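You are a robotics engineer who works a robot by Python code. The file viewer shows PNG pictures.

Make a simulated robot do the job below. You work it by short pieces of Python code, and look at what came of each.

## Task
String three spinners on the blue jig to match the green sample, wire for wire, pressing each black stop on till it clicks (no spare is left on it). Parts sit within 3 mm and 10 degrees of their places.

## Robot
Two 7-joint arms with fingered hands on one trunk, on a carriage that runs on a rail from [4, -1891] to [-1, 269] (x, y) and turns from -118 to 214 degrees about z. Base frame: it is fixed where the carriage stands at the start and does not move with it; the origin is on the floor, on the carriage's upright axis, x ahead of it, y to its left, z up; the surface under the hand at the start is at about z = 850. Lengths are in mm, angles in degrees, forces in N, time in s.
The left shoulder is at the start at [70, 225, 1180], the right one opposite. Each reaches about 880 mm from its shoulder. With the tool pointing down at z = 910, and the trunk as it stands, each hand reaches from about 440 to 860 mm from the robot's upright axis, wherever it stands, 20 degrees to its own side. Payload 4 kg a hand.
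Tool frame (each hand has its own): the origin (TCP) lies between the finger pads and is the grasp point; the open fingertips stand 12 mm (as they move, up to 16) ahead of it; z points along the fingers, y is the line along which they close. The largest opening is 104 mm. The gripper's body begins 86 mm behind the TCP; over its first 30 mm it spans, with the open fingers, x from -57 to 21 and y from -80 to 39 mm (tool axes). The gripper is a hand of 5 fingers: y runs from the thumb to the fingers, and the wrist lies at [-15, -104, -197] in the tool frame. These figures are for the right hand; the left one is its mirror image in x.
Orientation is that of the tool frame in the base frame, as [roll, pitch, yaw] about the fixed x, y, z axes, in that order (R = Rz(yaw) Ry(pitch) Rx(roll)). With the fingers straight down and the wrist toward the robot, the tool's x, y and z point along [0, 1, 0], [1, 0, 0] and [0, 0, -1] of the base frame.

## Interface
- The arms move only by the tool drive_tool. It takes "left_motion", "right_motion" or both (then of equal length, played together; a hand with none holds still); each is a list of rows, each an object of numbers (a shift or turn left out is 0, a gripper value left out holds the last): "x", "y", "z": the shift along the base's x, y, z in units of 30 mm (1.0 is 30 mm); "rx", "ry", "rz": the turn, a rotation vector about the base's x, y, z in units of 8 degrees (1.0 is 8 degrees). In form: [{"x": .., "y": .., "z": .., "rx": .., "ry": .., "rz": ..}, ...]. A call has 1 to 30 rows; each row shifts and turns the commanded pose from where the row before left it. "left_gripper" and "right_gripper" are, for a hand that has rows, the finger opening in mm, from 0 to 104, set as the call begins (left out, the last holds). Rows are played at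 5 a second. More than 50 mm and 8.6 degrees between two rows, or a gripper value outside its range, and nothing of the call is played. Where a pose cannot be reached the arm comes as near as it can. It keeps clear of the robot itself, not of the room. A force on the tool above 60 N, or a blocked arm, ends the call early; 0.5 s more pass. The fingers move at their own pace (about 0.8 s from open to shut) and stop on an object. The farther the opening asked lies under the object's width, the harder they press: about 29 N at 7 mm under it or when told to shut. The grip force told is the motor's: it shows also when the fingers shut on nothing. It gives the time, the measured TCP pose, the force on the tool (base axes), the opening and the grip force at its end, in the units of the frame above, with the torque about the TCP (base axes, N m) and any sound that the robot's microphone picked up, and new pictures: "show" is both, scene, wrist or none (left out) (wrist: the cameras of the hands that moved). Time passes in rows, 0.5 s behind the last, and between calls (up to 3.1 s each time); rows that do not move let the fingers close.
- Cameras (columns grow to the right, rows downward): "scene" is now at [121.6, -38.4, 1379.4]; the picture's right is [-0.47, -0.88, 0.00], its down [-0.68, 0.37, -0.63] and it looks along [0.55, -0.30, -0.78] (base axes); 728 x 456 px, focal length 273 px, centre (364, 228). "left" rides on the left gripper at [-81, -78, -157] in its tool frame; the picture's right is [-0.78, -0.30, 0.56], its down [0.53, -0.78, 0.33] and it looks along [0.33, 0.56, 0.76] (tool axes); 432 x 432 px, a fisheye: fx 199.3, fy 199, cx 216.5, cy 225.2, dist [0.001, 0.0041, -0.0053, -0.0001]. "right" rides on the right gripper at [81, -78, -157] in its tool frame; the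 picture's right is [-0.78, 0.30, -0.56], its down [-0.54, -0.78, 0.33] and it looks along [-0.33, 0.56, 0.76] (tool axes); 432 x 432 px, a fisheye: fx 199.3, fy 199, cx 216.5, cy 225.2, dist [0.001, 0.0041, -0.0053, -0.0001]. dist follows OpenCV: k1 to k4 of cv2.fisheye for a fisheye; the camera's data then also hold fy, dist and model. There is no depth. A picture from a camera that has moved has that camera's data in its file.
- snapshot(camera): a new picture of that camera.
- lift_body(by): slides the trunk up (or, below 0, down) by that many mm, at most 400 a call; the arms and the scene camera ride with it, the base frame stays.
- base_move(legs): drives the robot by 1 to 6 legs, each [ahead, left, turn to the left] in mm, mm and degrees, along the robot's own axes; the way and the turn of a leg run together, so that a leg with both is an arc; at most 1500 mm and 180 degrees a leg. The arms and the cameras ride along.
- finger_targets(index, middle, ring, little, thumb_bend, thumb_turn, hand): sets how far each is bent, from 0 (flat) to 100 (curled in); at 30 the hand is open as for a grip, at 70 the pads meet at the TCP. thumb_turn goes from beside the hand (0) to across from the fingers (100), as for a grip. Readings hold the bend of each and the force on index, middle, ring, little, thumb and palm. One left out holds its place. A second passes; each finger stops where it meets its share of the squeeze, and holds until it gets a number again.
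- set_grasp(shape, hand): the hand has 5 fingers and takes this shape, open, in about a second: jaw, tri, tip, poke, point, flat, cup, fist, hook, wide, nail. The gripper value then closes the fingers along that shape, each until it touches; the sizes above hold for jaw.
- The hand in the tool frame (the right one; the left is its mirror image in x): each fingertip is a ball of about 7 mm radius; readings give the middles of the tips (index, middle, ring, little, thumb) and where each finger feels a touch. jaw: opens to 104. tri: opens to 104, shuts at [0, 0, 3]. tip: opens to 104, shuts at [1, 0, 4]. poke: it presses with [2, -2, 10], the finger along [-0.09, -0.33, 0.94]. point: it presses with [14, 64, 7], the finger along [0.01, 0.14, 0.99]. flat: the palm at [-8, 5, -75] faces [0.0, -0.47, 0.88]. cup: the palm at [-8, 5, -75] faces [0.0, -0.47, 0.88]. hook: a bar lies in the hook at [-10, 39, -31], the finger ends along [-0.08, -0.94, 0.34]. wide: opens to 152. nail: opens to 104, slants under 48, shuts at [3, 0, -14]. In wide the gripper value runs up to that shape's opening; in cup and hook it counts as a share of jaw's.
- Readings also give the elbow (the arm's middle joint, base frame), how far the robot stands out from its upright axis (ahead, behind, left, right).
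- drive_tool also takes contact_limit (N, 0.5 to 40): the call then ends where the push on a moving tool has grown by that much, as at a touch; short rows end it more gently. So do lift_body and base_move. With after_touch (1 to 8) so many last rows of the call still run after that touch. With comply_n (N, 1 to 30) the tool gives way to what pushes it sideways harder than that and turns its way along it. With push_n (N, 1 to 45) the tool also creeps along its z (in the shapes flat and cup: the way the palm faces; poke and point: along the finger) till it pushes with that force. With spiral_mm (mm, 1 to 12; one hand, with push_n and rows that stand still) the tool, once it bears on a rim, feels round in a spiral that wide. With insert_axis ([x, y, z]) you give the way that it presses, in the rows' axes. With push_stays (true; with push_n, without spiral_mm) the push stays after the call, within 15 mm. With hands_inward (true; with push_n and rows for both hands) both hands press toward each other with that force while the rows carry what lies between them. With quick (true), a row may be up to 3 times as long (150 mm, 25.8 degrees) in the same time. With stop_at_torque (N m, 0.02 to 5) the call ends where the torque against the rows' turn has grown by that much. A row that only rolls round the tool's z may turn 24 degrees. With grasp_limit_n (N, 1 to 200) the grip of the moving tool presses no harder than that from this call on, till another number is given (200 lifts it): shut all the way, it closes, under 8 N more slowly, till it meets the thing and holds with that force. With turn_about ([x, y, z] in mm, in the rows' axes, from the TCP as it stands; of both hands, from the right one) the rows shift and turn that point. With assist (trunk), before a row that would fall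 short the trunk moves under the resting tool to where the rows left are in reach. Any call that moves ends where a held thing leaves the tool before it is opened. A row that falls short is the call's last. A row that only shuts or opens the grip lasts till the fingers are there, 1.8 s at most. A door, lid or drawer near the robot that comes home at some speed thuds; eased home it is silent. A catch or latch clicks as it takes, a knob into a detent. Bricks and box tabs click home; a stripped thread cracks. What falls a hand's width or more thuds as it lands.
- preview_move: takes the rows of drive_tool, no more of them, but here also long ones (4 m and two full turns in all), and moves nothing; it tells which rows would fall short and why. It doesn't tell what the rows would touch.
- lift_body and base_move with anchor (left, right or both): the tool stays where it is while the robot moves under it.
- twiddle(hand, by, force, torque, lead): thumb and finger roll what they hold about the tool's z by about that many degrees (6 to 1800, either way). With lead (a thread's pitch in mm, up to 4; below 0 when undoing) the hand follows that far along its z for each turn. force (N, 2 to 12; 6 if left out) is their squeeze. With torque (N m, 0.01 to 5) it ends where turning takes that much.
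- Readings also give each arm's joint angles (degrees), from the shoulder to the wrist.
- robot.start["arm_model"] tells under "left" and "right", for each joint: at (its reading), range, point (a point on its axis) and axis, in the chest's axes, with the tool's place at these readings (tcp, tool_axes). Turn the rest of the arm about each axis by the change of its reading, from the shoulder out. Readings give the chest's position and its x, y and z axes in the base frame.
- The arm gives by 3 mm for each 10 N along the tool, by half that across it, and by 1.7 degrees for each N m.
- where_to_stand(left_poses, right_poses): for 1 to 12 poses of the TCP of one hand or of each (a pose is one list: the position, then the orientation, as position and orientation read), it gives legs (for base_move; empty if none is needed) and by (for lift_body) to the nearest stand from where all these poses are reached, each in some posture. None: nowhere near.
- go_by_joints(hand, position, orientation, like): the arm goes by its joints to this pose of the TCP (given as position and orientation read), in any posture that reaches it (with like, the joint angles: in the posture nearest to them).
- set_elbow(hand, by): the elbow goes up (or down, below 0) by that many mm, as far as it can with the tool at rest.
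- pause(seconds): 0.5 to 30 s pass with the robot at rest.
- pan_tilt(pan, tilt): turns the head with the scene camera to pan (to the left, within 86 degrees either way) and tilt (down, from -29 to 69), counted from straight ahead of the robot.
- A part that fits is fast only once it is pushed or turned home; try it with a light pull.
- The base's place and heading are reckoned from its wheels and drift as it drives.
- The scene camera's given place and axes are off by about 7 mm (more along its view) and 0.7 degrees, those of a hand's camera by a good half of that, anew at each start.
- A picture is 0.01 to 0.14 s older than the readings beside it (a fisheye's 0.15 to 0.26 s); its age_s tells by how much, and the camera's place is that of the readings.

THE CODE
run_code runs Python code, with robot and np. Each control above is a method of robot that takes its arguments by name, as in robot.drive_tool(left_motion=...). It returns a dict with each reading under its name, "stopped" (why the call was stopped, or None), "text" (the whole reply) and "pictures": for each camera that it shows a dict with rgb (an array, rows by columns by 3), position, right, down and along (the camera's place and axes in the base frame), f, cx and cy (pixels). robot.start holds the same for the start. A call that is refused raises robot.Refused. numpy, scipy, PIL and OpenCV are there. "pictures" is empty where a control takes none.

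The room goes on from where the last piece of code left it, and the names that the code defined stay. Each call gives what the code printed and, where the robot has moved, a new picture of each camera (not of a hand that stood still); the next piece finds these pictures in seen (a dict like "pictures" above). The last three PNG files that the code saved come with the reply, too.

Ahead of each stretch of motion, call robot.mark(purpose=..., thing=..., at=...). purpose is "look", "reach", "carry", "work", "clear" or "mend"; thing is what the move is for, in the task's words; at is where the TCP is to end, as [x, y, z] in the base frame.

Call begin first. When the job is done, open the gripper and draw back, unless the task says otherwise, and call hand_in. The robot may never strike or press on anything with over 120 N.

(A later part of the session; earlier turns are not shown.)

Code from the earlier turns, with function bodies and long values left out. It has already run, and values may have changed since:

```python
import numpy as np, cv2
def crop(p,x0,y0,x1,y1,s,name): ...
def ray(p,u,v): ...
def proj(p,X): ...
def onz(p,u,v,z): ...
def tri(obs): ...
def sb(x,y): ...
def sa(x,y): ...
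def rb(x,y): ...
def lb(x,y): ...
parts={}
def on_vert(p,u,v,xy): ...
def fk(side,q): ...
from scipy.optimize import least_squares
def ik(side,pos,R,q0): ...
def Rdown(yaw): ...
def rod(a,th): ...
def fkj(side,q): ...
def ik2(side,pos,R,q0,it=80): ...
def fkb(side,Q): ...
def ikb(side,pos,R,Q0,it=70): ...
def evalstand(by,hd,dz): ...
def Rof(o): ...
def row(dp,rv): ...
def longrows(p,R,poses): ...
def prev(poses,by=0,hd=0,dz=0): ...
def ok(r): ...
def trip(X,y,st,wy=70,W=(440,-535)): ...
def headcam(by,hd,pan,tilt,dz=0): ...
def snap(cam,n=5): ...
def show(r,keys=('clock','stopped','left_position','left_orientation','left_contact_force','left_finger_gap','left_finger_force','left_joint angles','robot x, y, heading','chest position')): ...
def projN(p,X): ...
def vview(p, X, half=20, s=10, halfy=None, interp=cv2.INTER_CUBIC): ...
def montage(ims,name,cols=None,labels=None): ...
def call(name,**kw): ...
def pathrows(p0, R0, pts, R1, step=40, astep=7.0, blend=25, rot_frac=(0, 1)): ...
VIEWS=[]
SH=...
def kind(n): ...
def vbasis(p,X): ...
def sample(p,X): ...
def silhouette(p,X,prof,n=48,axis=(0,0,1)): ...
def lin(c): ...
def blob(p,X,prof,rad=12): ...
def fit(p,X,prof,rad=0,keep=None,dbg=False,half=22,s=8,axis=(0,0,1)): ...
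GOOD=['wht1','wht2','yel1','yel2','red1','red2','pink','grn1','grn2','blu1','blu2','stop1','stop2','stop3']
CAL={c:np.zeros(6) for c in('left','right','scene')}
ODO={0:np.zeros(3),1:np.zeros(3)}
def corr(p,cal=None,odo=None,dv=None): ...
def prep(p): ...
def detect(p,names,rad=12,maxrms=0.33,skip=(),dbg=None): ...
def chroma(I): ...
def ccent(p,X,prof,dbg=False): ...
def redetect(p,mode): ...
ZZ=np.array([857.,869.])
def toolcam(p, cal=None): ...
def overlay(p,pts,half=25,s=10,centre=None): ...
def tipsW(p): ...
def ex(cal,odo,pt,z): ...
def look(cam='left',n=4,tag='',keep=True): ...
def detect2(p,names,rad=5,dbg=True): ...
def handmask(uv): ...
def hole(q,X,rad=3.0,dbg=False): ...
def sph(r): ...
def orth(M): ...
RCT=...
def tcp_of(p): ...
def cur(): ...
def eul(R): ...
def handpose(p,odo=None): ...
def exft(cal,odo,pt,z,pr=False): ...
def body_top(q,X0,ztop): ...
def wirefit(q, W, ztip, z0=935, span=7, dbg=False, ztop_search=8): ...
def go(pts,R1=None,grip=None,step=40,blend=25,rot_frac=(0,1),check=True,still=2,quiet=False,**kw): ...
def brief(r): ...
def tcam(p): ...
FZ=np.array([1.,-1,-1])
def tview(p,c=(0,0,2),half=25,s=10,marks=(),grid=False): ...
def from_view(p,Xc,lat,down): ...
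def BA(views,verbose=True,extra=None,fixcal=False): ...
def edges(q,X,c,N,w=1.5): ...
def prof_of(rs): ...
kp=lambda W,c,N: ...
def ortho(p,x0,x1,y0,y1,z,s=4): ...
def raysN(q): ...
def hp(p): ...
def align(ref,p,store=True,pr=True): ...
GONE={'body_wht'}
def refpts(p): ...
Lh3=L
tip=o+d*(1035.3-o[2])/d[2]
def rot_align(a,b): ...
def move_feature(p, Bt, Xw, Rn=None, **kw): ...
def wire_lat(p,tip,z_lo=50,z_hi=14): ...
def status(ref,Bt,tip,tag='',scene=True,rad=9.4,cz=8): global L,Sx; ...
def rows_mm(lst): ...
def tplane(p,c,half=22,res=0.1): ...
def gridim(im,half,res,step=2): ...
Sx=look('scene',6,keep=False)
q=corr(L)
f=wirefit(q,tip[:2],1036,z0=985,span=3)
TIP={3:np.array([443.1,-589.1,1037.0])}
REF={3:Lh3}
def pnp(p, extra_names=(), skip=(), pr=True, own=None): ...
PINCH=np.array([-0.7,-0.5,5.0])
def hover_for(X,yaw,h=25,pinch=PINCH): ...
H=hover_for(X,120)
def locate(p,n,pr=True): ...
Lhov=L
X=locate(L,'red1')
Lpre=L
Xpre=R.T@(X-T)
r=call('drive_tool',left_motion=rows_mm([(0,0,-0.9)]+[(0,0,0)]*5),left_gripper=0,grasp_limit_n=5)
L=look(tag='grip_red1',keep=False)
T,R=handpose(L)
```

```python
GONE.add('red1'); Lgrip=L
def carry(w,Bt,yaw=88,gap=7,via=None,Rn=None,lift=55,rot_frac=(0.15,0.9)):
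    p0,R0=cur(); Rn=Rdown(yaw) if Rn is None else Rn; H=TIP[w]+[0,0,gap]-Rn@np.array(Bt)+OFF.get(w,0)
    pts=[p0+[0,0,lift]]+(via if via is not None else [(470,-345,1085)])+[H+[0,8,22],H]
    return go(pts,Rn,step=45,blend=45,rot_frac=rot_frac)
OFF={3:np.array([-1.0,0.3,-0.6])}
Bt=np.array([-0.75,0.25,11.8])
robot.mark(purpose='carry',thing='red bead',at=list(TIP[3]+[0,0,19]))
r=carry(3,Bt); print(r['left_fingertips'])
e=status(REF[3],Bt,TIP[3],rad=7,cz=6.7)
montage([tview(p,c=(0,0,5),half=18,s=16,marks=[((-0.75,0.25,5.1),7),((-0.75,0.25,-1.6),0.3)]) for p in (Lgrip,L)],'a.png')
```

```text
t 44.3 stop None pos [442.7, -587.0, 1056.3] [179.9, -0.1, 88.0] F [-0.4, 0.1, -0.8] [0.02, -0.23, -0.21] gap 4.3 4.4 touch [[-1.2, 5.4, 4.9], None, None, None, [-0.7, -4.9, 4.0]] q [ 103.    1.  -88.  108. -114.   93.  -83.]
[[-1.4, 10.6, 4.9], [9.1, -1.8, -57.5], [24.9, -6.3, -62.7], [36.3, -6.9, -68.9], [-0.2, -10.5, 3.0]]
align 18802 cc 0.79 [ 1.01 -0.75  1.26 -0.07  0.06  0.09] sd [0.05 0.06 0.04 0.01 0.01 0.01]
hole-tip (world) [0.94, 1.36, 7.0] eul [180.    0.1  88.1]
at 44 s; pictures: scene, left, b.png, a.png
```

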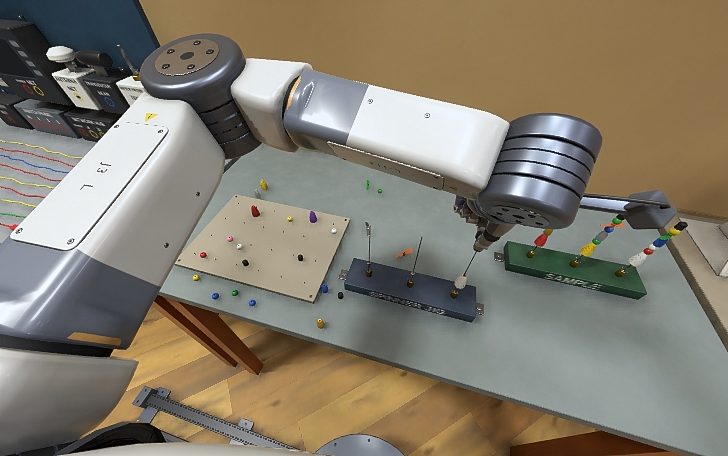

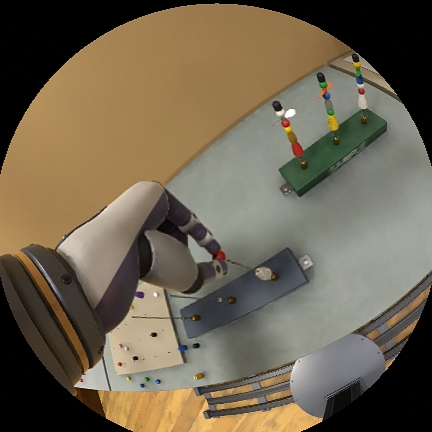

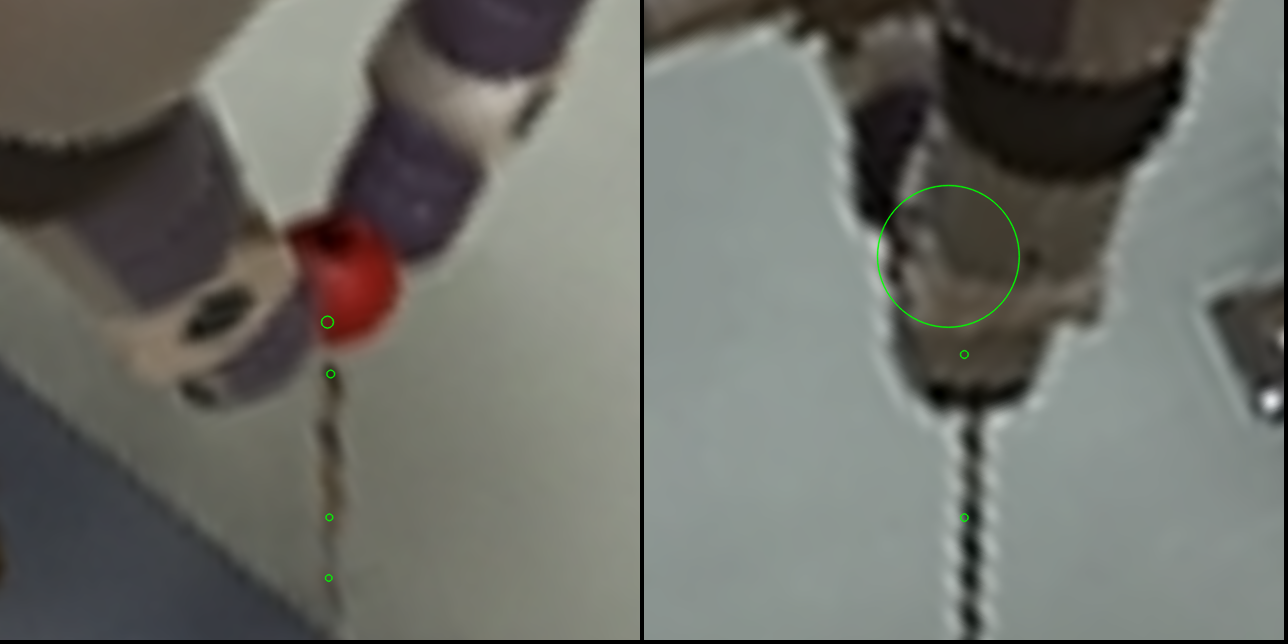

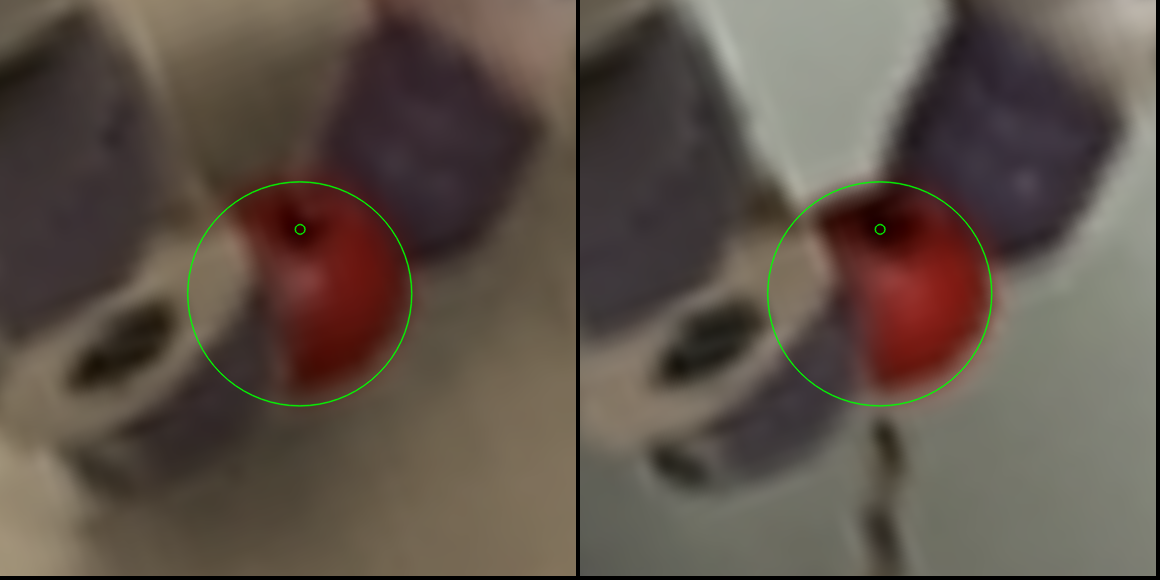

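```python
Bt=np.array([-1.0,0.45,11.1]); Lnear3=L
r=move_feature(L,Bt,TIP[3]+[0,0,2.2],step=12)
e=status(Lnear3,Bt,TIP[3],rad=7,cz=6.7,scene=False)
```

```text
shift [-1.13, -1.1, -5.5]
t 45.1 stop None pos [440.7, -588.2, 1050.4] [180.0, -0.1, 88.0] F [-0.2, 0.5, -0.3] [0.03, -0.25, 0.04] gap 4.2 4.8 touch [[-1.2, 5.6, 5.1], None, None, None, [0.3, -5.8, 5.5]] q [ 103.    1.  -88.  108. -114.   93.  -82.]
align 19593 cc 0.97 [ 1.29 -0.64  1.45 -0.15  0.08  0.07] sd [0.03 0.03 0.02 0.   0.01 0.  ]
hole-tip (world) [-0.36, -0.76, 2.47] eul [180.    0.1  88.1]
at 45 s; pictures: scene, left, b.png
```

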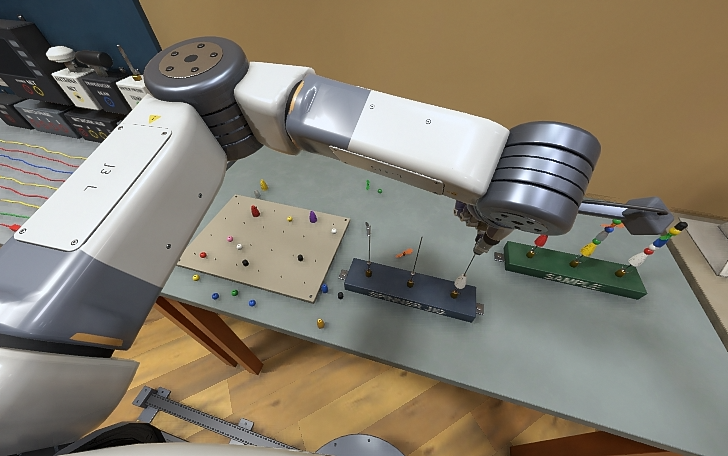

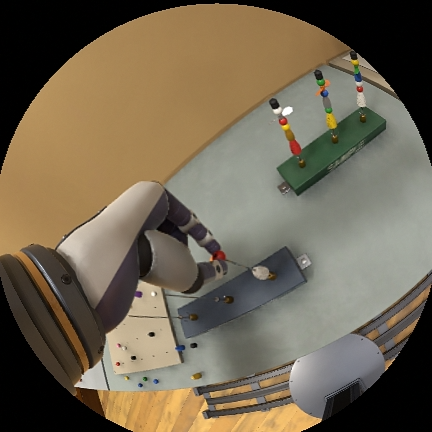

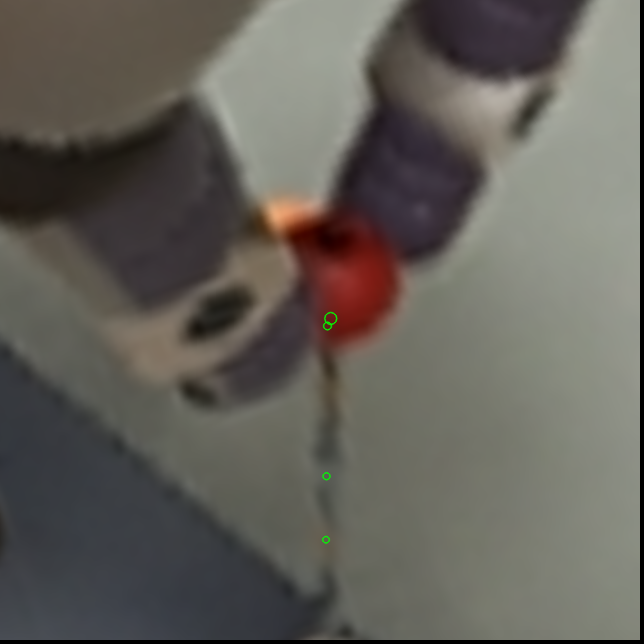

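```python
def insert(e,depth=8,limit=2.5,gain=1.0):
    gap=max(e[2],0.5); rows=[(-e[0]*gain,-e[1]*gain,-0.3)]; n=int(np.ceil((gap+2.0-0.3)/0.8)); rows+=[(0,0,-(gap+2.0-0.3)/n)]*n
    rem=depth-2.0
    for s in (1.2,2,3,4,5,5,5,5,5,5,5):
        if rem<=0.01: break
        s=min(s,rem); rows.append((0,0,-s)); rem-=s
    r=call('drive_tool',left_motion=rows_mm(rows+[(0,0,0)]),contact_limit=limit); brief(r); return r
robot.mark(purpose='work',thing='red bead onto wire 3',at=[443,-588,1018])
r=insert(e,depth=30)
e=status(Lnear3,Bt,TIP[3],rad=7,cz=6.7,scene=False)
```

```text
t 48.5 stop None pos [441.0, -586.6, 1016.9] [180.0, -0.1, 88.0] F [0.5, 0.8, 0.8] None gap 2.8 5.3 touch [[-1.8, 5.6, 4.4], None, None, None, [-1.0, -4.5, 4.3]] q [ 100.    1.  -92.  109. -118.   91.  -80.]
align 18177 cc 0.86 [-0.95 -0.33  2.29 -0.25  0.01  0.  ] sd [0.04 0.05 0.04 0.01 0.01 0.01]
hole-tip (world) [-1.42, 0.18, -29.24] eul [180.    0.1  88.1]
at 49 s; pictures: scene, left, b.png
```

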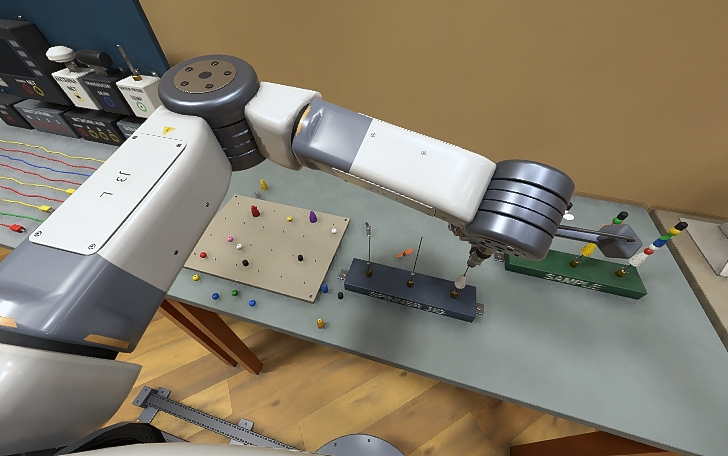

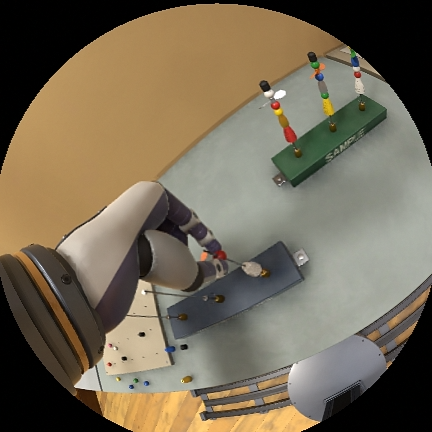

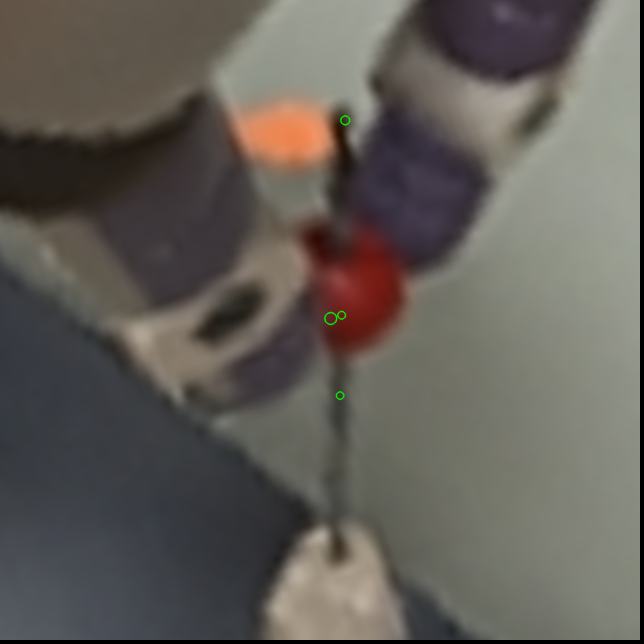

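```python
PINCH=np.array([-0.7,0.0,5.0])
def leave_and_go(H,yaw,grip,via,ztop=1072,rot_frac=(0.2,0.9),thing_from='',thing_to='',Rn=None):
    p0,R0=cur()
    robot.mark(purpose='clear',thing=thing_from,at=[p0[0],p0[1],1052])
    up=1052-p0[2]; rows=[(0,0,0),(0,0,0)]+[(0,0,up*f) for f in (0.15,0.35,0.5)]
    p1=p0+[0,0,up]; Rn=Rdown(yaw) if Rn is None else Rn
    rest=pathrows(p1,R0,[p1+[0,0,ztop-1052+8]]+via+[H],Rn,45,blend=45,rot_frac=rot_frac)
    s=robot.preview_move(left_motion=rows_mm(rows)+rest).get('left hand would fall short')
    if s: raise RuntimeError(s)
    r=call('drive_tool',left_motion=rows_mm(rows),left_gripper=grip)
    if r['stopped']: brief(r); return r
    global Sx
    Sx=look('scene',3,keep=False)
    robot.mark(purpose='reach',thing=thing_to,at=list(H))
    r=call('drive_tool',left_motion=rest+rows_mm([(0,0,0)]*2)); brief(r); return r
print(parts['wht2'])
H=hover_for(parts['wht2'],103,pinch=PINCH)
r=leave_and_go(H,103,21,[(470,-380,1085),H+[5,-30,80]],thing_from='red bead',thing_to='white bead')
L=look(tag='hov_wht2'); pnp(L,skip=('wht2',)); X=locate(L,'wht2'); T,R=handpose(L); q=corr(L)
f=ccent(q,parts['wht2'],SH['bead']); X2=onz(q,*f['uv'],parts['wht2'][2]); h=hole(q,X+[0,0,6],3); X3=onz(q,*h['uv'],X[2]+6); print(X2,f['con'],X3)
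Sx=look('scene',6,keep=False)
montage([tview(L,c=R.T@(X-T),half=20,s=15,marks=[(R.T@(X-T),6.6)]),vview(corr(Sx),(443,-589,965),25,6,50)],'a.png')
```

```text
[435.8 -89.9 868.7]
t 54.1 stop None pos [432.9, -87.3, 899.0] [-179.9, 0.1, 102.9] F [0.1, -0.7, 0.3] [0.08, 0.32, 0.33] gap 22.8 0.0 touch None q [  80.   84.  -95.  123. -132.   55. -120.]
pnp {'yel1': 0.09, 'yel2': 0.14, 'grn2': 0.12, 'blu1': 0.07, 'blu2': 0.08, 'stop1': 0.01, 'stop2': 0.06} dv [ 0.02  0.63 -0.32  0.02  0.01 -0.01] sd [0.12 0.11 0.2 ]
wht2 at [436.4 -89.7 868.7] was [435.8 -89.9 868.7] in tool [-2.47, 1.93, 29.78]
[435.9 -89.7 868.7] 0.04660621890981799 [435.9 -90.6 874.7]
at 54 s; pictures: scene, left, a.png
```

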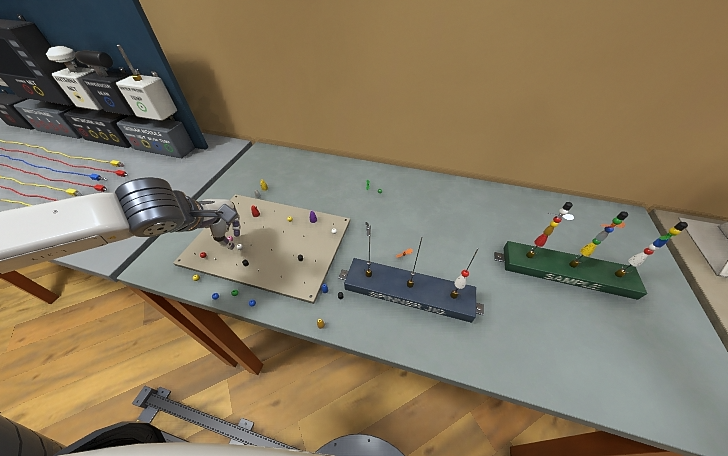

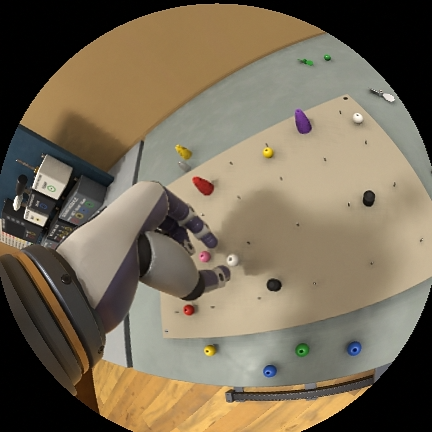

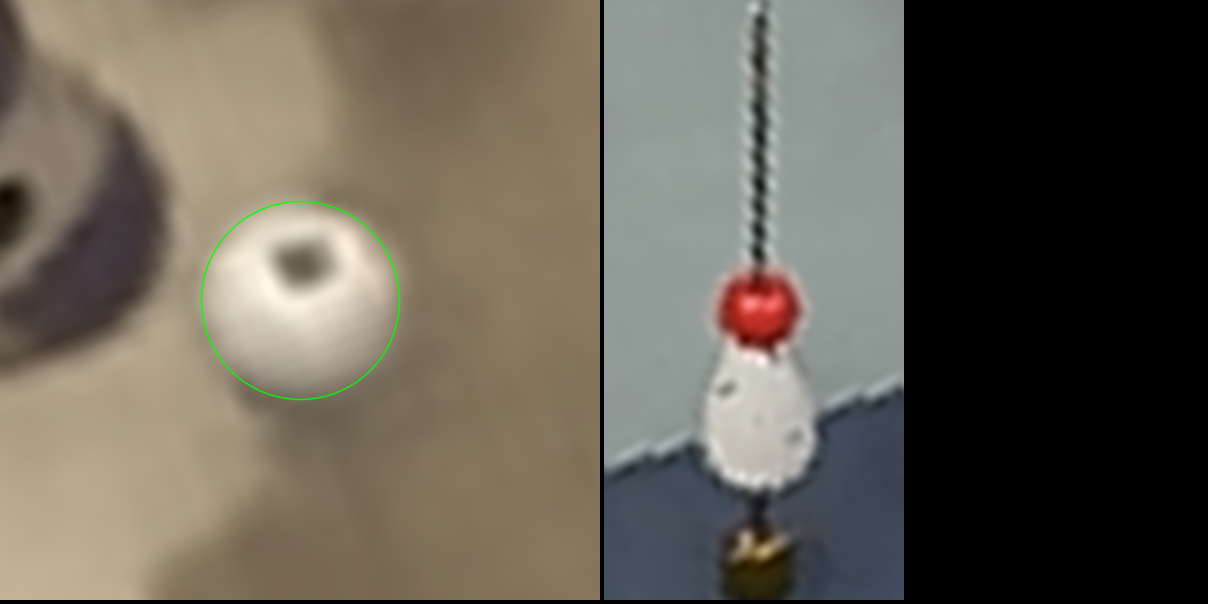

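```python
parts['wht2']=np.array([436.0,-89.8,868.7])
def down_to(n,yaw,pinch=None,h=0):
    global L,X
    pinch=PINCH if pinch is None else pinch
    r=move_feature(L,pinch,parts[n]+[0,0,h],Rdown(yaw) if np.isscalar(yaw) else yaw,step=8,contact_limit=3)
    L=look(tag='at_'+n); pnp(L,skip=(n,)); T,R=handpose(L); b=R.T@(parts[n]-T); print('part in tool (map)',b.round(2).tolist())
    return b
b=down_to('wht2',103); X=locate(L,'wht2')
montage([tview(L,c=(0,0,5),half=20,s=15,marks=[(b,6.6)])],'a.png')
```

```text
shift [1.72, -1.49, -24.74]
t 56.1 stop stopped in row 7 (left hand): the force on the tool changed by as much as was asked; the commanded pose now lies on the row's line, as far along as the tool got pos [435.9, -90.9, 875.4] [179.6, -0.1, 103.0] F [0.5, -0.1, 0.5] [-0.39, 0.06, 1.75] gap 23.0 0.1 touch None q [  76.   82.  -96.  122. -137.   53. -116.]
  >> stopped in row 7 (left hand): the force on the tool changed by as much as was asked; the commanded pose now lies on the row's line, as far along as the tool got
pnp {'yel1': 0.1, 'yel2': 0.09, 'red2': 0.23, 'grn2': 0.2, 'blu1': 0.08, 'blu2': 0.04, 'stop1': 0.05, 'stop2': 0.04} dv [-0.57 -0.44 -0.2  -0.01 -0.01  0.09] sd [0.09 0.09 0.16]
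part in tool (map) [1.0, 0.14, 4.72]
wht2 at [436.8 -89.6 868.7] was [436.  -89.8 868.7] in tool [0.99, 1.01, 4.73]
at 56 s; pictures: scene, left, a.png
```

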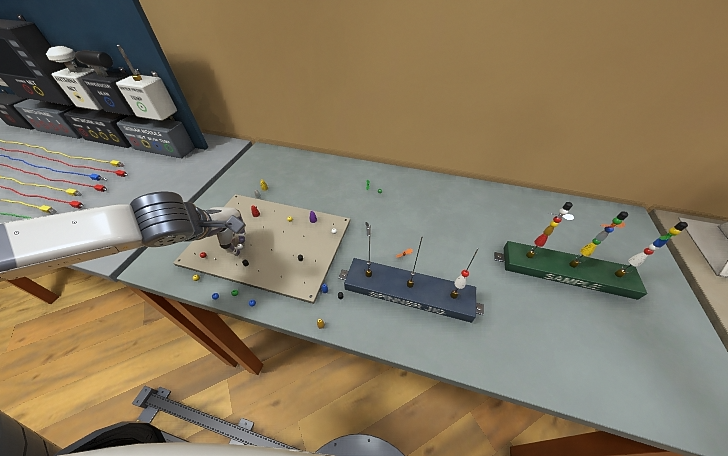

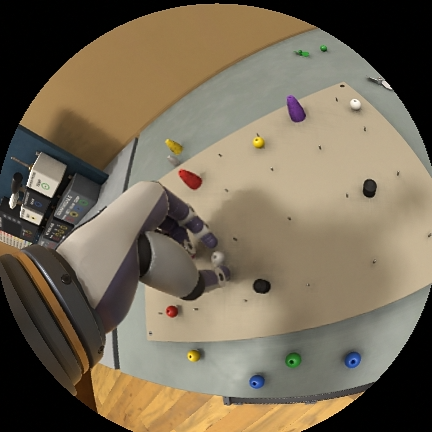

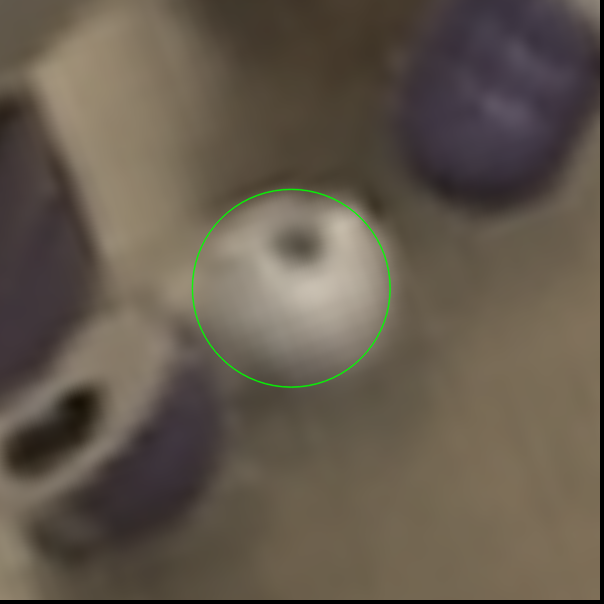

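```python
PINCH=np.array([-0.7,0.0,5.6])
def close_on(n,b,pinch=None,force=5,tol=0.8):
    global L,Lpre,Lgrip
    pinch=PINCH if pinch is None else pinch
    T,R=handpose(L); d=R@(np.array(b)-pinch); Lpre=L
    if np.linalg.norm(d[:2])>tol:
        r=call('drive_tool',left_motion=rows_mm([d])); print('centred by',d.round(2).tolist()); Lpre=look(keep=False,n=3); pnp(Lpre,skip=(n,),pr=False); T,R=handpose(Lpre); print('now in tool',(R.T@(parts[n]-T)).round(2).tolist())
    r=call('drive_tool',left_motion=[dict(x=0)],left_gripper=0,grasp_limit_n=force); brief(r); print(r['left_fingertips'])
    L=Lgrip=look(tag='grip_'+n,keep=False); pnp(L,skip=(n,),pr=False); T,R=handpose(L); b=R.T@(parts[n]-T); print('old place in tool',b.round(2).tolist())
    c=touchmid(r); print('touch mid',c)
    return b,c
def touchmid(r):
    t=r.get('left_touch')
    if not t or t[0] is None or t[4] is None: return None
    return (np.array(t[0])+np.array(t[4]))/2
parts['wht2']=np.array([436.2,-89.8,868.7])
b,c=close_on('wht2',[1.0,0.4,4.72])
montage([tview(Lpre,c=(0,0,5),half=18,s=16),tview(L,c=(0,0,5),half=18,s=16,marks=[(c,6.6),(c-[0,0,6.3],0.3)])],'a.png')
```

```text
centred by [0.0, 1.74, 0.88]
now in tool [0.88, 0.23, 4.84]
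t 58.2 stop None pos [436.4, -88.5, 875.1] [179.6, -0.1, 102.9] F [0.0, 0.2, 0.6] [0.01, 0.22, 0.27] gap 7.5 4.3 touch [[-2.7, 5.9, 4.6], None, None, None, [-2.3, -5.9, 4.2]] q [  76.   82.  -96.  122. -137.   53. -116.]
[[-0.7, 10.1, 3.7], [8.4, -3.0, -53.1], [24.2, -7.2, -59.6], [36.1, -6.1, -67.1], [-0.1, -11.4, 3.1]]
old place in tool [-1.0, -0.71, 6.0]
touch mid [-2.5  0.   4.4]
at 58 s; pictures: scene, left, a.png
```

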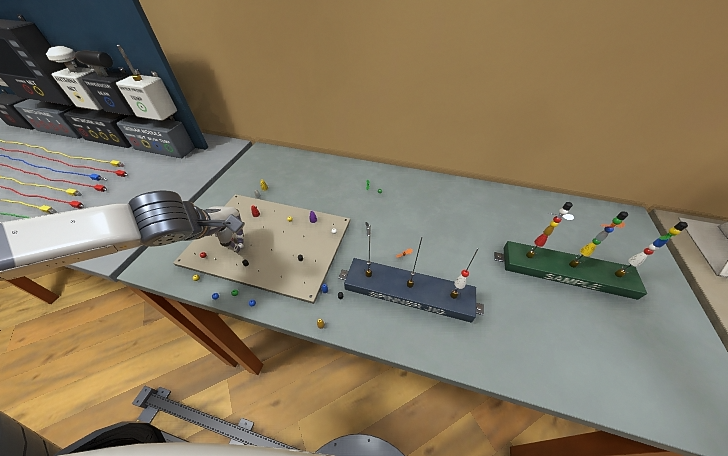

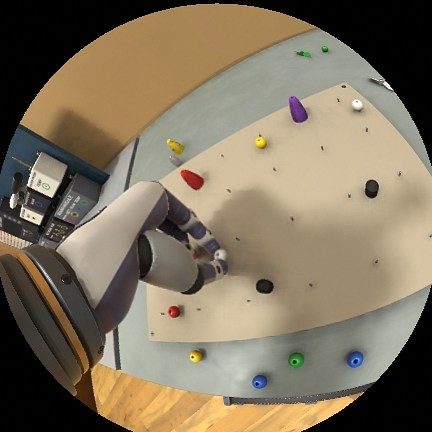

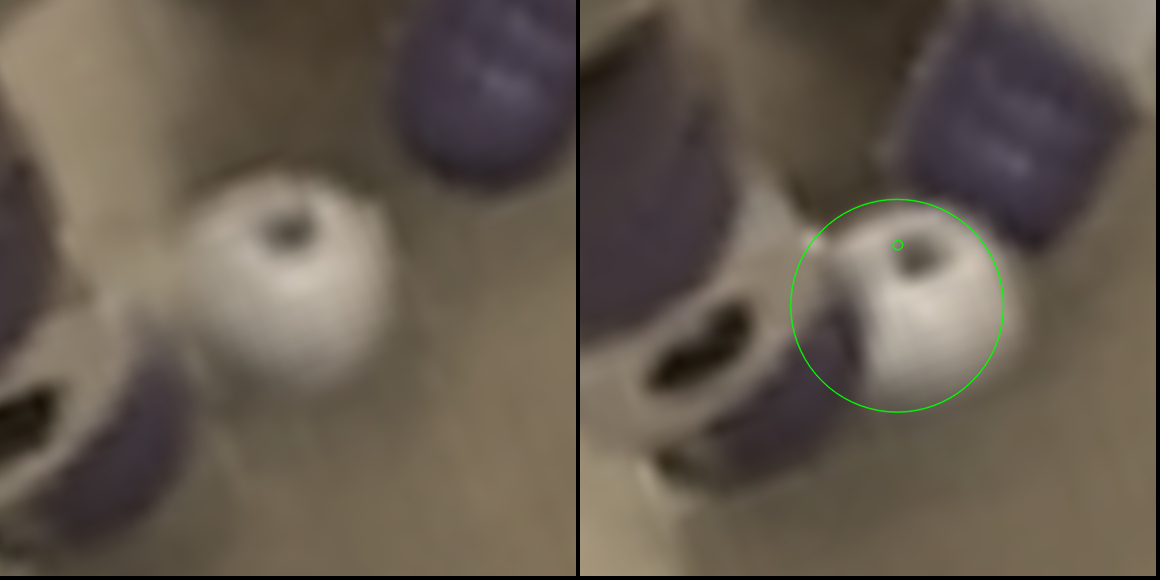

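```python
r=call('pause',seconds=0.6); brief(r); print(r['left_fingertips'])
L=look(tag='grip2',keep=False); c=touchmid(r)
montage([tview(Lgrip,c=(0,0,5),half=18,s=16,marks=[(c,6.6),(c-[0,0,6.3],0.3)]),tview(L,c=(0,0,5),half=18,s=16,marks=[(c,6.6),(c-[0,0,6.3],0.3)])],'a.png')
```

```text
t 58.8 stop None pos [436.4, -88.6, 875.1] [179.6, -0.1, 102.9] F [0.3, -0.1, 0.6] [0.1, -0.03, 0.33] gap 6.9 5.0 touch [[-2.2, 5.5, 6.0], None, None, None, [-1.3, -6.2, 4.1]] q [  76.   82.  -96.  122. -137.   53. -116.]
[[-0.7, 10.1, 3.7], [7.7, -3.3, -56.2], [24.9, -6.3, -63.6], [36.1, -6.2, -68.9], [-0.1, -11.4, 3.1]]
at 59 s; pictures: scene, a.png
```

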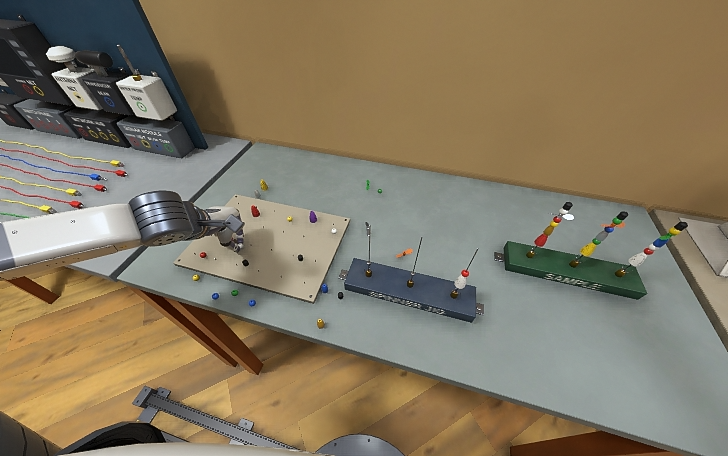

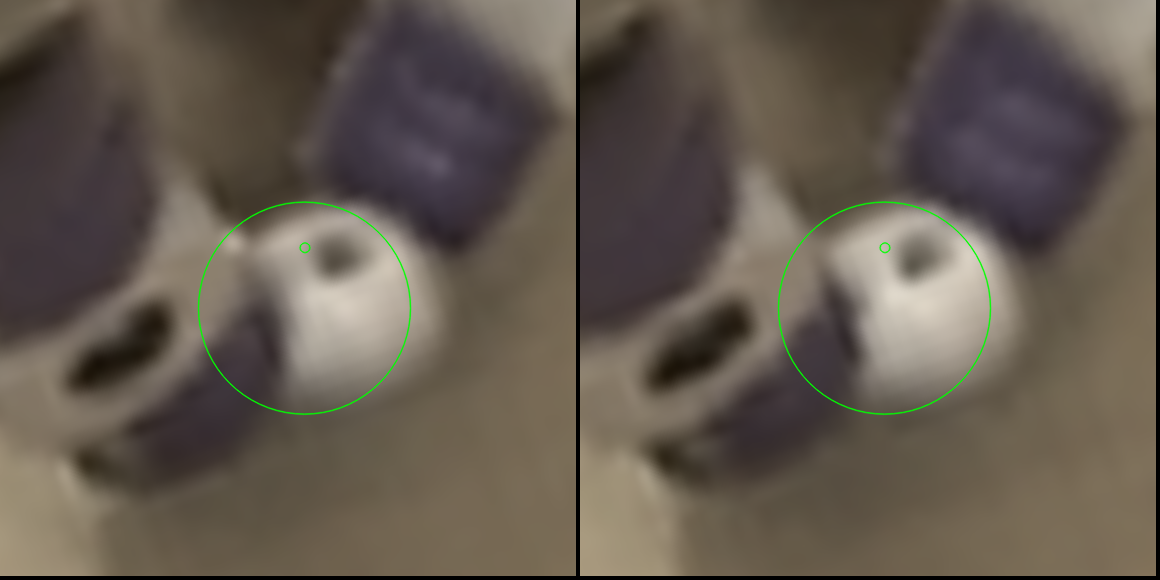

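```python
Lkeep=L
print([(i,p['tag'],len(p['obs'])) for i,p in enumerate(VIEWS)])
cal_old=CAL['left'].copy(); SAVE=dict(cal={k:v.copy() for k,v in CAL.items()},odo={k:v.copy() for k,v in ODO.items()},parts={k:v.copy() for k,v in parts.items()},dv=[p['dv'].copy() for p in VIEWS],zz=ZZ.copy())
for p in VIEWS:
    if p['tag'] in('hov_red1','at_red1'):
        p['obs']['red1']=ccent(corr(p),parts['red1'],SH['bead'])['uv']
POSESIG=np.array([.8,.8,.7,.08,.08,.08])
for k in (6,8,10,11,12): VIEWS[k]['loose']=1.5
BA(VIEWS,extra=exft,verbose=1); exft(CAL,ODO,parts,ZZ,True)
print('camera shift in tool',RCT@(CAL['left']-cal_old)[:3])
for n in ('tip1','tip2','tip3','red1','wht2','stop1','grn1'): print(n,parts[n],SAVE['parts'][n])
```

```text
[(0, 'start', 14), (1, 'start', 12), (2, 'start', 10), (3, 'stand1', 15), (4, 'stand1', 12), (5, 'stand1', 1), (6, 'way1', 12), (7, 'way1', 0), (8, 'hov_wb', 4), (9, 'hov_wb', 0), (10, 'at_wb', 5), (11, 'hov_wb2', 5), (12, 'at_wb2', 4), (13, 'way2', 13), (14, 'hov_w3', 12), (15, 'hov_red1', 7), (16, 'at_red1', 6), (17, 'hov_wht2', 7), (18, 'at_wht2', 8)]
cost 84.56668892034668 321 Z [856.71 868.61] [0.94 0.97]
left [ 3.85  5.24  2.35 -0.18  0.09 -0.07] [0.93 0.7  0.97 0.07 0.08 0.07]
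right [ 2.89 -1.13  1.66 -0.05  0.31 -0.15] [2.2  2.49 1.98 0.18 0.2  0.17]
scene [ 7.77 -1.   -2.12 -0.26 -0.02 -0.26] [0.9  1.24 1.2  0.11 0.11 0.08]
{0: array([ 1.31, -0.06,  0.11]), 1: array([0., 0., 0.])}
scene start 14 rms 0.14 [-0.26 -0.36  0.22 -0.05  0.02 -0.04] []
left start 12 rms 0.23 [ 0.1   0.22 -0.5   0.04 -0.01 -0.  ] [('wht2', 1.0)]
right start 10 rms 0.11 [ 0.2   0.13  0.21  0.02 -0.02  0.  ] []
scene stand1 15 rms 0.11 [-0.07  0.21 -0.23 -0.02 -0.02  0.06] []
left stand1 12 rms 0.12 [ 0.07  0.4  -0.3   0.01 -0.01  0.02] []
right stand1 1 rms 0.15 [-0.07 -0.23 -0.19 -0.04  0.02 -0.  ] []
left way1 12 rms 0.23 [-0.09  1.36 -0.07  0.01 -0.03  0.05] [('wht2', 1.0)]
left hov_wb 4 rms 0.19 [ 0.1  -0.85  1.28 -0.05  0.   -0.03] []
left at_wb 5 rms 0.07 [ 0.95  0.55  0.89 -0.    0.04 -0.02] []
left hov_wb2 5 rms 0.13 [-0.07  0.54  1.32 -0.04 -0.03 -0.04] []
left at_wb2 4 rms 0.11 [-0.44 -0.09  0.09 -0.04 -0.03  0.07] []
left way2 13 rms 0.09 [ 0.41 -1.09 -0.01 -0.04 -0.   -0.03] []
left hov_w3 12 rms 0.12 [-0.88 -0.   -0.07  0.03  0.03  0.03] []
left hov_red1 8 rms 0.06 [ 0.84 -0.39 -0.09  0.01  0.01 -0.06] []
left at_red1 7 rms 0.06 [ 0.06  0.52 -0.64  0.   -0.01 -0.01] []
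left hov_wht2 7 rms 0.04 [ 0.01  0.48 -0.11  0.01  0.01 -0.03] []
left at_wht2 8 rms 0.06 [-0.62 -0.57 -0.02 -0.03 -0.02  0.07] []
0 0 lat -0.42 down -0.22
0 3 lat -0.18 down -1.22
0 4 lat 0.17 down -1.17
3 2 lat -0.36 down -0.35
3 3 lat 0.22 down -1.27
3 4 lat 0.76 down -1.24
7 0 lat 1.74 down -0.12
7 4 lat 0.21 down 1.98
9 0 lat 0.24 down -1.54
9 4 lat -1.27 down -0.22
4 0 lat -0.33 down -0.89
6 0 lat 0.33 down -0.29
8 0 lat 0.49 down -0.63
camera shift in tool [-0.1 -0.4  0.3]
tip1 [ 441.3 -408.6 1035.1] [ 441.9 -408.  1035.2]
tip2 [ 442.4 -499.3 1032.6] [ 443.1 -498.9 1033. ]
tip3 [ 442.1 -589.5 1035.5] [ 443.  -589.2 1035.6]
red1 [ 487.1 -220.4  868.6] [ 487.7 -219.9  868.6]
wht2 [435.4 -90.4 868.6] [436.2 -89.8 868.7]
stop1 [ 447.1 -243.8  867.5] [ 447.8 -243.4  867.5]
grn1 [ 741.9 -360.4  856.7] [ 743.  -359.6  856.7]
at 59 s; pictures: none, as the robot has not moved
```

```python
TIP[3]=np.array([442.2,-589.4,1037.0])
for n in parts:
    if n.startswith(('body','oval','prop')): pass
def view2tool(lat,down,z,c=(0,0,5),cal=None):
    q=tcam(L); X=np.array(c,float)*FZ; a,r_,d,D=vbasis(q,X); P_=X+lat*r_+down*d; o=q['position']; v=P_-o
    return (o+v*(-z-o[2])/v[2])*FZ
L=Lkeep; pnp(L,skip=('wht2',)); T,R=handpose(L)
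# bead centre: 3.05 mm right, 1.1 mm down in the view under the old calibration
c_new=CAL['left'].copy(); CAL['left']=cal_old; q=tcam(L); a,r_,d,D=vbasis(q,np.array([0,0,-5.])); uv=proj(q,np.array([0,0,-5.])+3.05*r_+1.1*d); CAL['left']=c_new
Xw=onz(corr(L),*uv,868.6); b=R.T@(Xw-T); print(Xw,b); parts['wht2']=Xw
PINCH=np.array([-0.2,0.55,5.6])
robot.mark(purpose='mend',thing='white bead (off-centre in the pinch)',at=list(T+R@(b-PINCH)))
r=call('drive_tool',left_motion=[dict(x=0)],left_gripper=17); brief(r)
L=look(tag='reopen',keep=False); pnp(L,skip=('wht2',)); X=locate(L,'wht2'); T,R=handpose(L)
montage([tview(L,c=(0,0,5),half=18,s=16,marks=[(R.T@(X-T),6.6)])],'a.png')
```

```text
pnp {'yel1': 0.03, 'yel2': 0.19, 'red2': 0.21, 'grn2': 0.09, 'blu1': 0.03, 'blu2': 0.02, 'stop1': 0.08, 'stop2': 0.1} dv [ 0.03  0.02 -0.89  0.    0.   -0.05] sd [0.09 0.09 0.16]
[438.4 -91.4 868.6] [-2.8  1.3  6.4]
t 60.3 stop None pos [436.4, -88.6, 874.9] [179.6, -0.1, 102.9] F [-0.2, 0.1, 0.4] [-0.21, -0.12, 0.34] gap 15.3 0.1 touch None q [  76.   82.  -96.  122. -137.   53. -116.]
pnp {'yel1': 0.05, 'yel2': 0.19, 'red2': 0.2, 'grn2': 0.06, 'blu1': 0.05, 'blu2': 0.05, 'stop1': 0.08, 'stop2': 0.13} dv [ 0.07  0.02 -0.9   0.    0.01 -0.05] sd [0.09 0.09 0.16]
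wht2 at [438.4 -90.9 868.6] was [438.4 -91.4 868.6] in tool [-2.48, 1.29, 6.06]
at 60 s; pictures: scene, left, a.png
```

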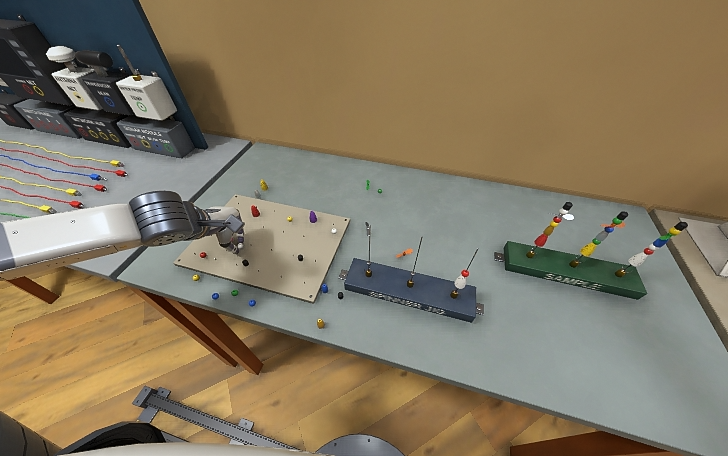

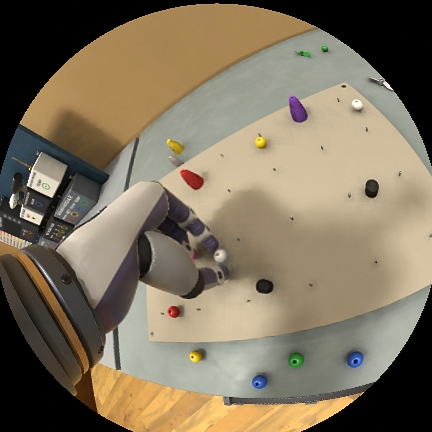

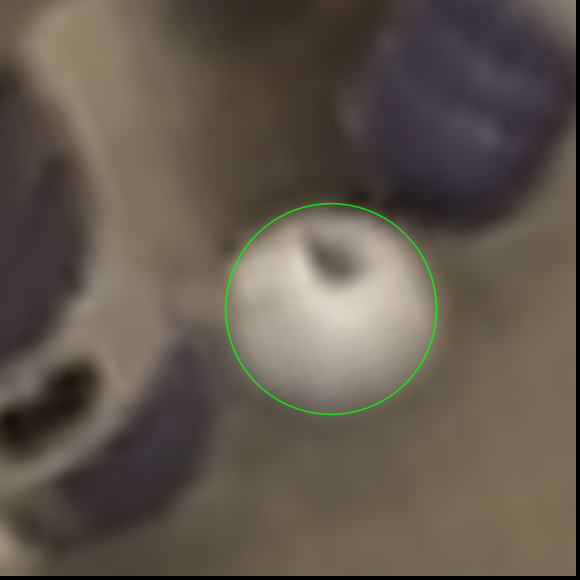

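```python
def close_on(n,b,pinch=None,force=5,tol=0.7,maxit=2,settle=3):
    global L,Lpre,Lgrip
    pinch=PINCH if pinch is None else pinch
    for it in range(maxit):
        T,R=handpose(L); d=R@(np.array(b)-pinch)
        if np.linalg.norm(d[:2])<=tol*(1+0.4*it) and d[2]>-1.2: break
        r=call('drive_tool',left_motion=rows_mm([d,(0,0,0),(0,0,0)])); print('centred by',d.round(2).tolist())
        L=look(keep=False,n=3); pnp(L,skip=(n,),pr=False); T,R=handpose(L); b=R.T@(parts[n]-T); print('now in tool',b.round(2).tolist())
    Lpre=L
    r=call('drive_tool',left_motion=rows_mm([(0,0,0)]*settle),left_gripper=0,grasp_limit_n=force); brief(r); print(r['left_fingertips'])
    L=Lgrip=look(tag='grip_'+n,keep=False); pnp(L,skip=(n,),pr=False); T,R=handpose(L); b=R.T@(parts[n]-T); print('old place in tool',b.round(2).tolist())
    c=touchmid(r); print('touch mid',c)
    return b,c
parts['wht2']=np.array([438.3,-91.1,868.6])
b,c=close_on('wht2',R.T@(parts['wht2']-T))
montage([tview(Lpre,c=(0,0,5),half=18,s=16,marks=[(b,6.6)]),tview(L,c=(0,0,5),half=18,s=16,marks=[(b,6.6),(b-[0,0,5.4],0.3)])],'a.png')
```

```text
centred by [1.15, -2.21, -0.46]
now in tool [-0.37, 0.96, 5.34]
t 62.6 stop None pos [436.8, -91.7, 876.2] [179.6, -0.1, 102.9] F [-0.2, -0.2, 1.7] [-0.04, 0.07, 0.87] gap 3.9 5.4 touch [[-0.8, 4.9, 5.0], None, None, None, [-0.1, -7.0, 3.2]] q [  76.   82.  -96.  122. -137.   53. -116.]
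[[-0.8, 10.0, 5.4], [8.0, -3.5, -54.7], [25.1, -7.1, -62.0], [35.5, -7.1, -67.7], [-0.3, -12.2, 3.1]]
old place in tool [0.66, 0.97, 5.81]
touch mid [-0.5 -1.   4.1]
at 63 s; pictures: scene, left, a.png
```

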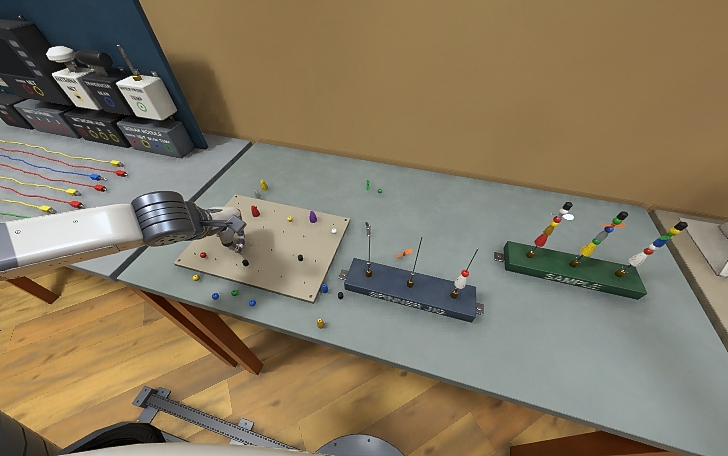

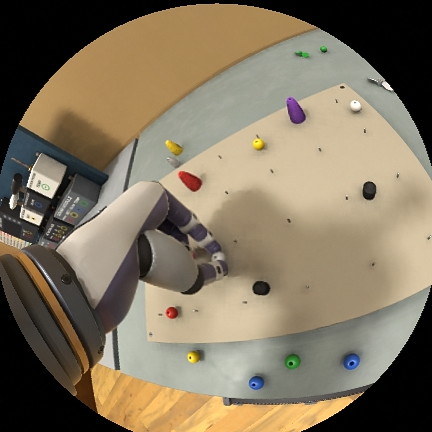

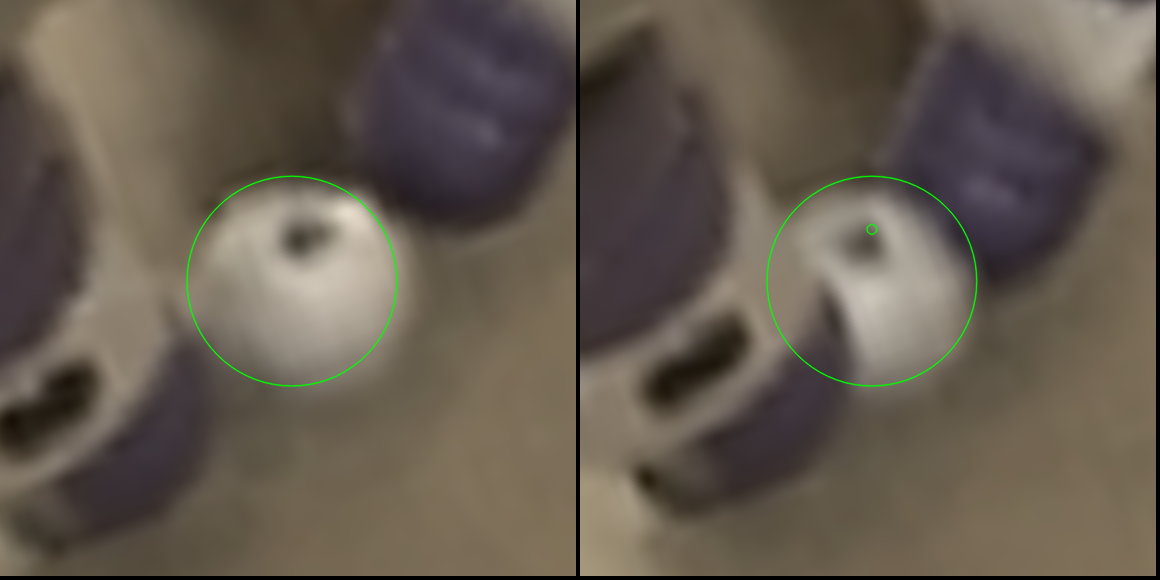

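```python
GONE.add('wht2')
Bt=np.array([0.1,0.0,12.2]); OFF[3]=np.array([-0.9,-0.3,-0.6])
robot.mark(purpose='carry',thing='white bead',at=list(TIP[3]+[0,0,19]))
r=carry(3,Bt,via=[(470,-330,1085)],lift=70); print(r['left_fingertips'])
align(Lh3,Lnear3)
e=status(Lnear3,Bt,TIP[3],rad=7,cz=6.7,scene=False)
m=np.array([0.1,0,5.8])
montage([tview(p,c=(0,0,5),half=18,s=16,marks=[(m,6.6),(m-[0,0,5.4],0.3)]) for p in (Lgrip,L)],'a.png')
```

```text
t 66.4 stop None pos [442.7, -590.3, 1057.6] [179.9, 0.2, 88.0] F [-0.1, 0.4, 0.1] [0.01, -0.46, 0.34] gap 4.1 4.8 touch [[-1.2, 4.8, 4.8], None, None, None, [0.4, -5.3, 4.6]] q [ 101.    1.  -86.  108. -115.   96.  -84.]
[[-1.4, 9.9, 5.2], [8.4, -3.0, -56.5], [24.6, -6.5, -63.7], [37.5, -6.1, -68.6], [-0.3, -12.2, 3.1]]
align 18837 cc 0.79 [ 0.59 -0.8   1.26 -0.06  0.05  0.08] sd [0.05 0.06 0.04 0.01 0.01 0.01]
align 19681 cc 0.96 [ 1.15 -0.55 -0.13 -0.08 -0.01  0.14] sd [0.04 0.04 0.03 0.01 0.01 0.  ]
hole-tip (world) [0.59, -0.99, 8.14] eul [179.8   0.3  88.2]
at 66 s; pictures: scene, left, b.png, a.png
```

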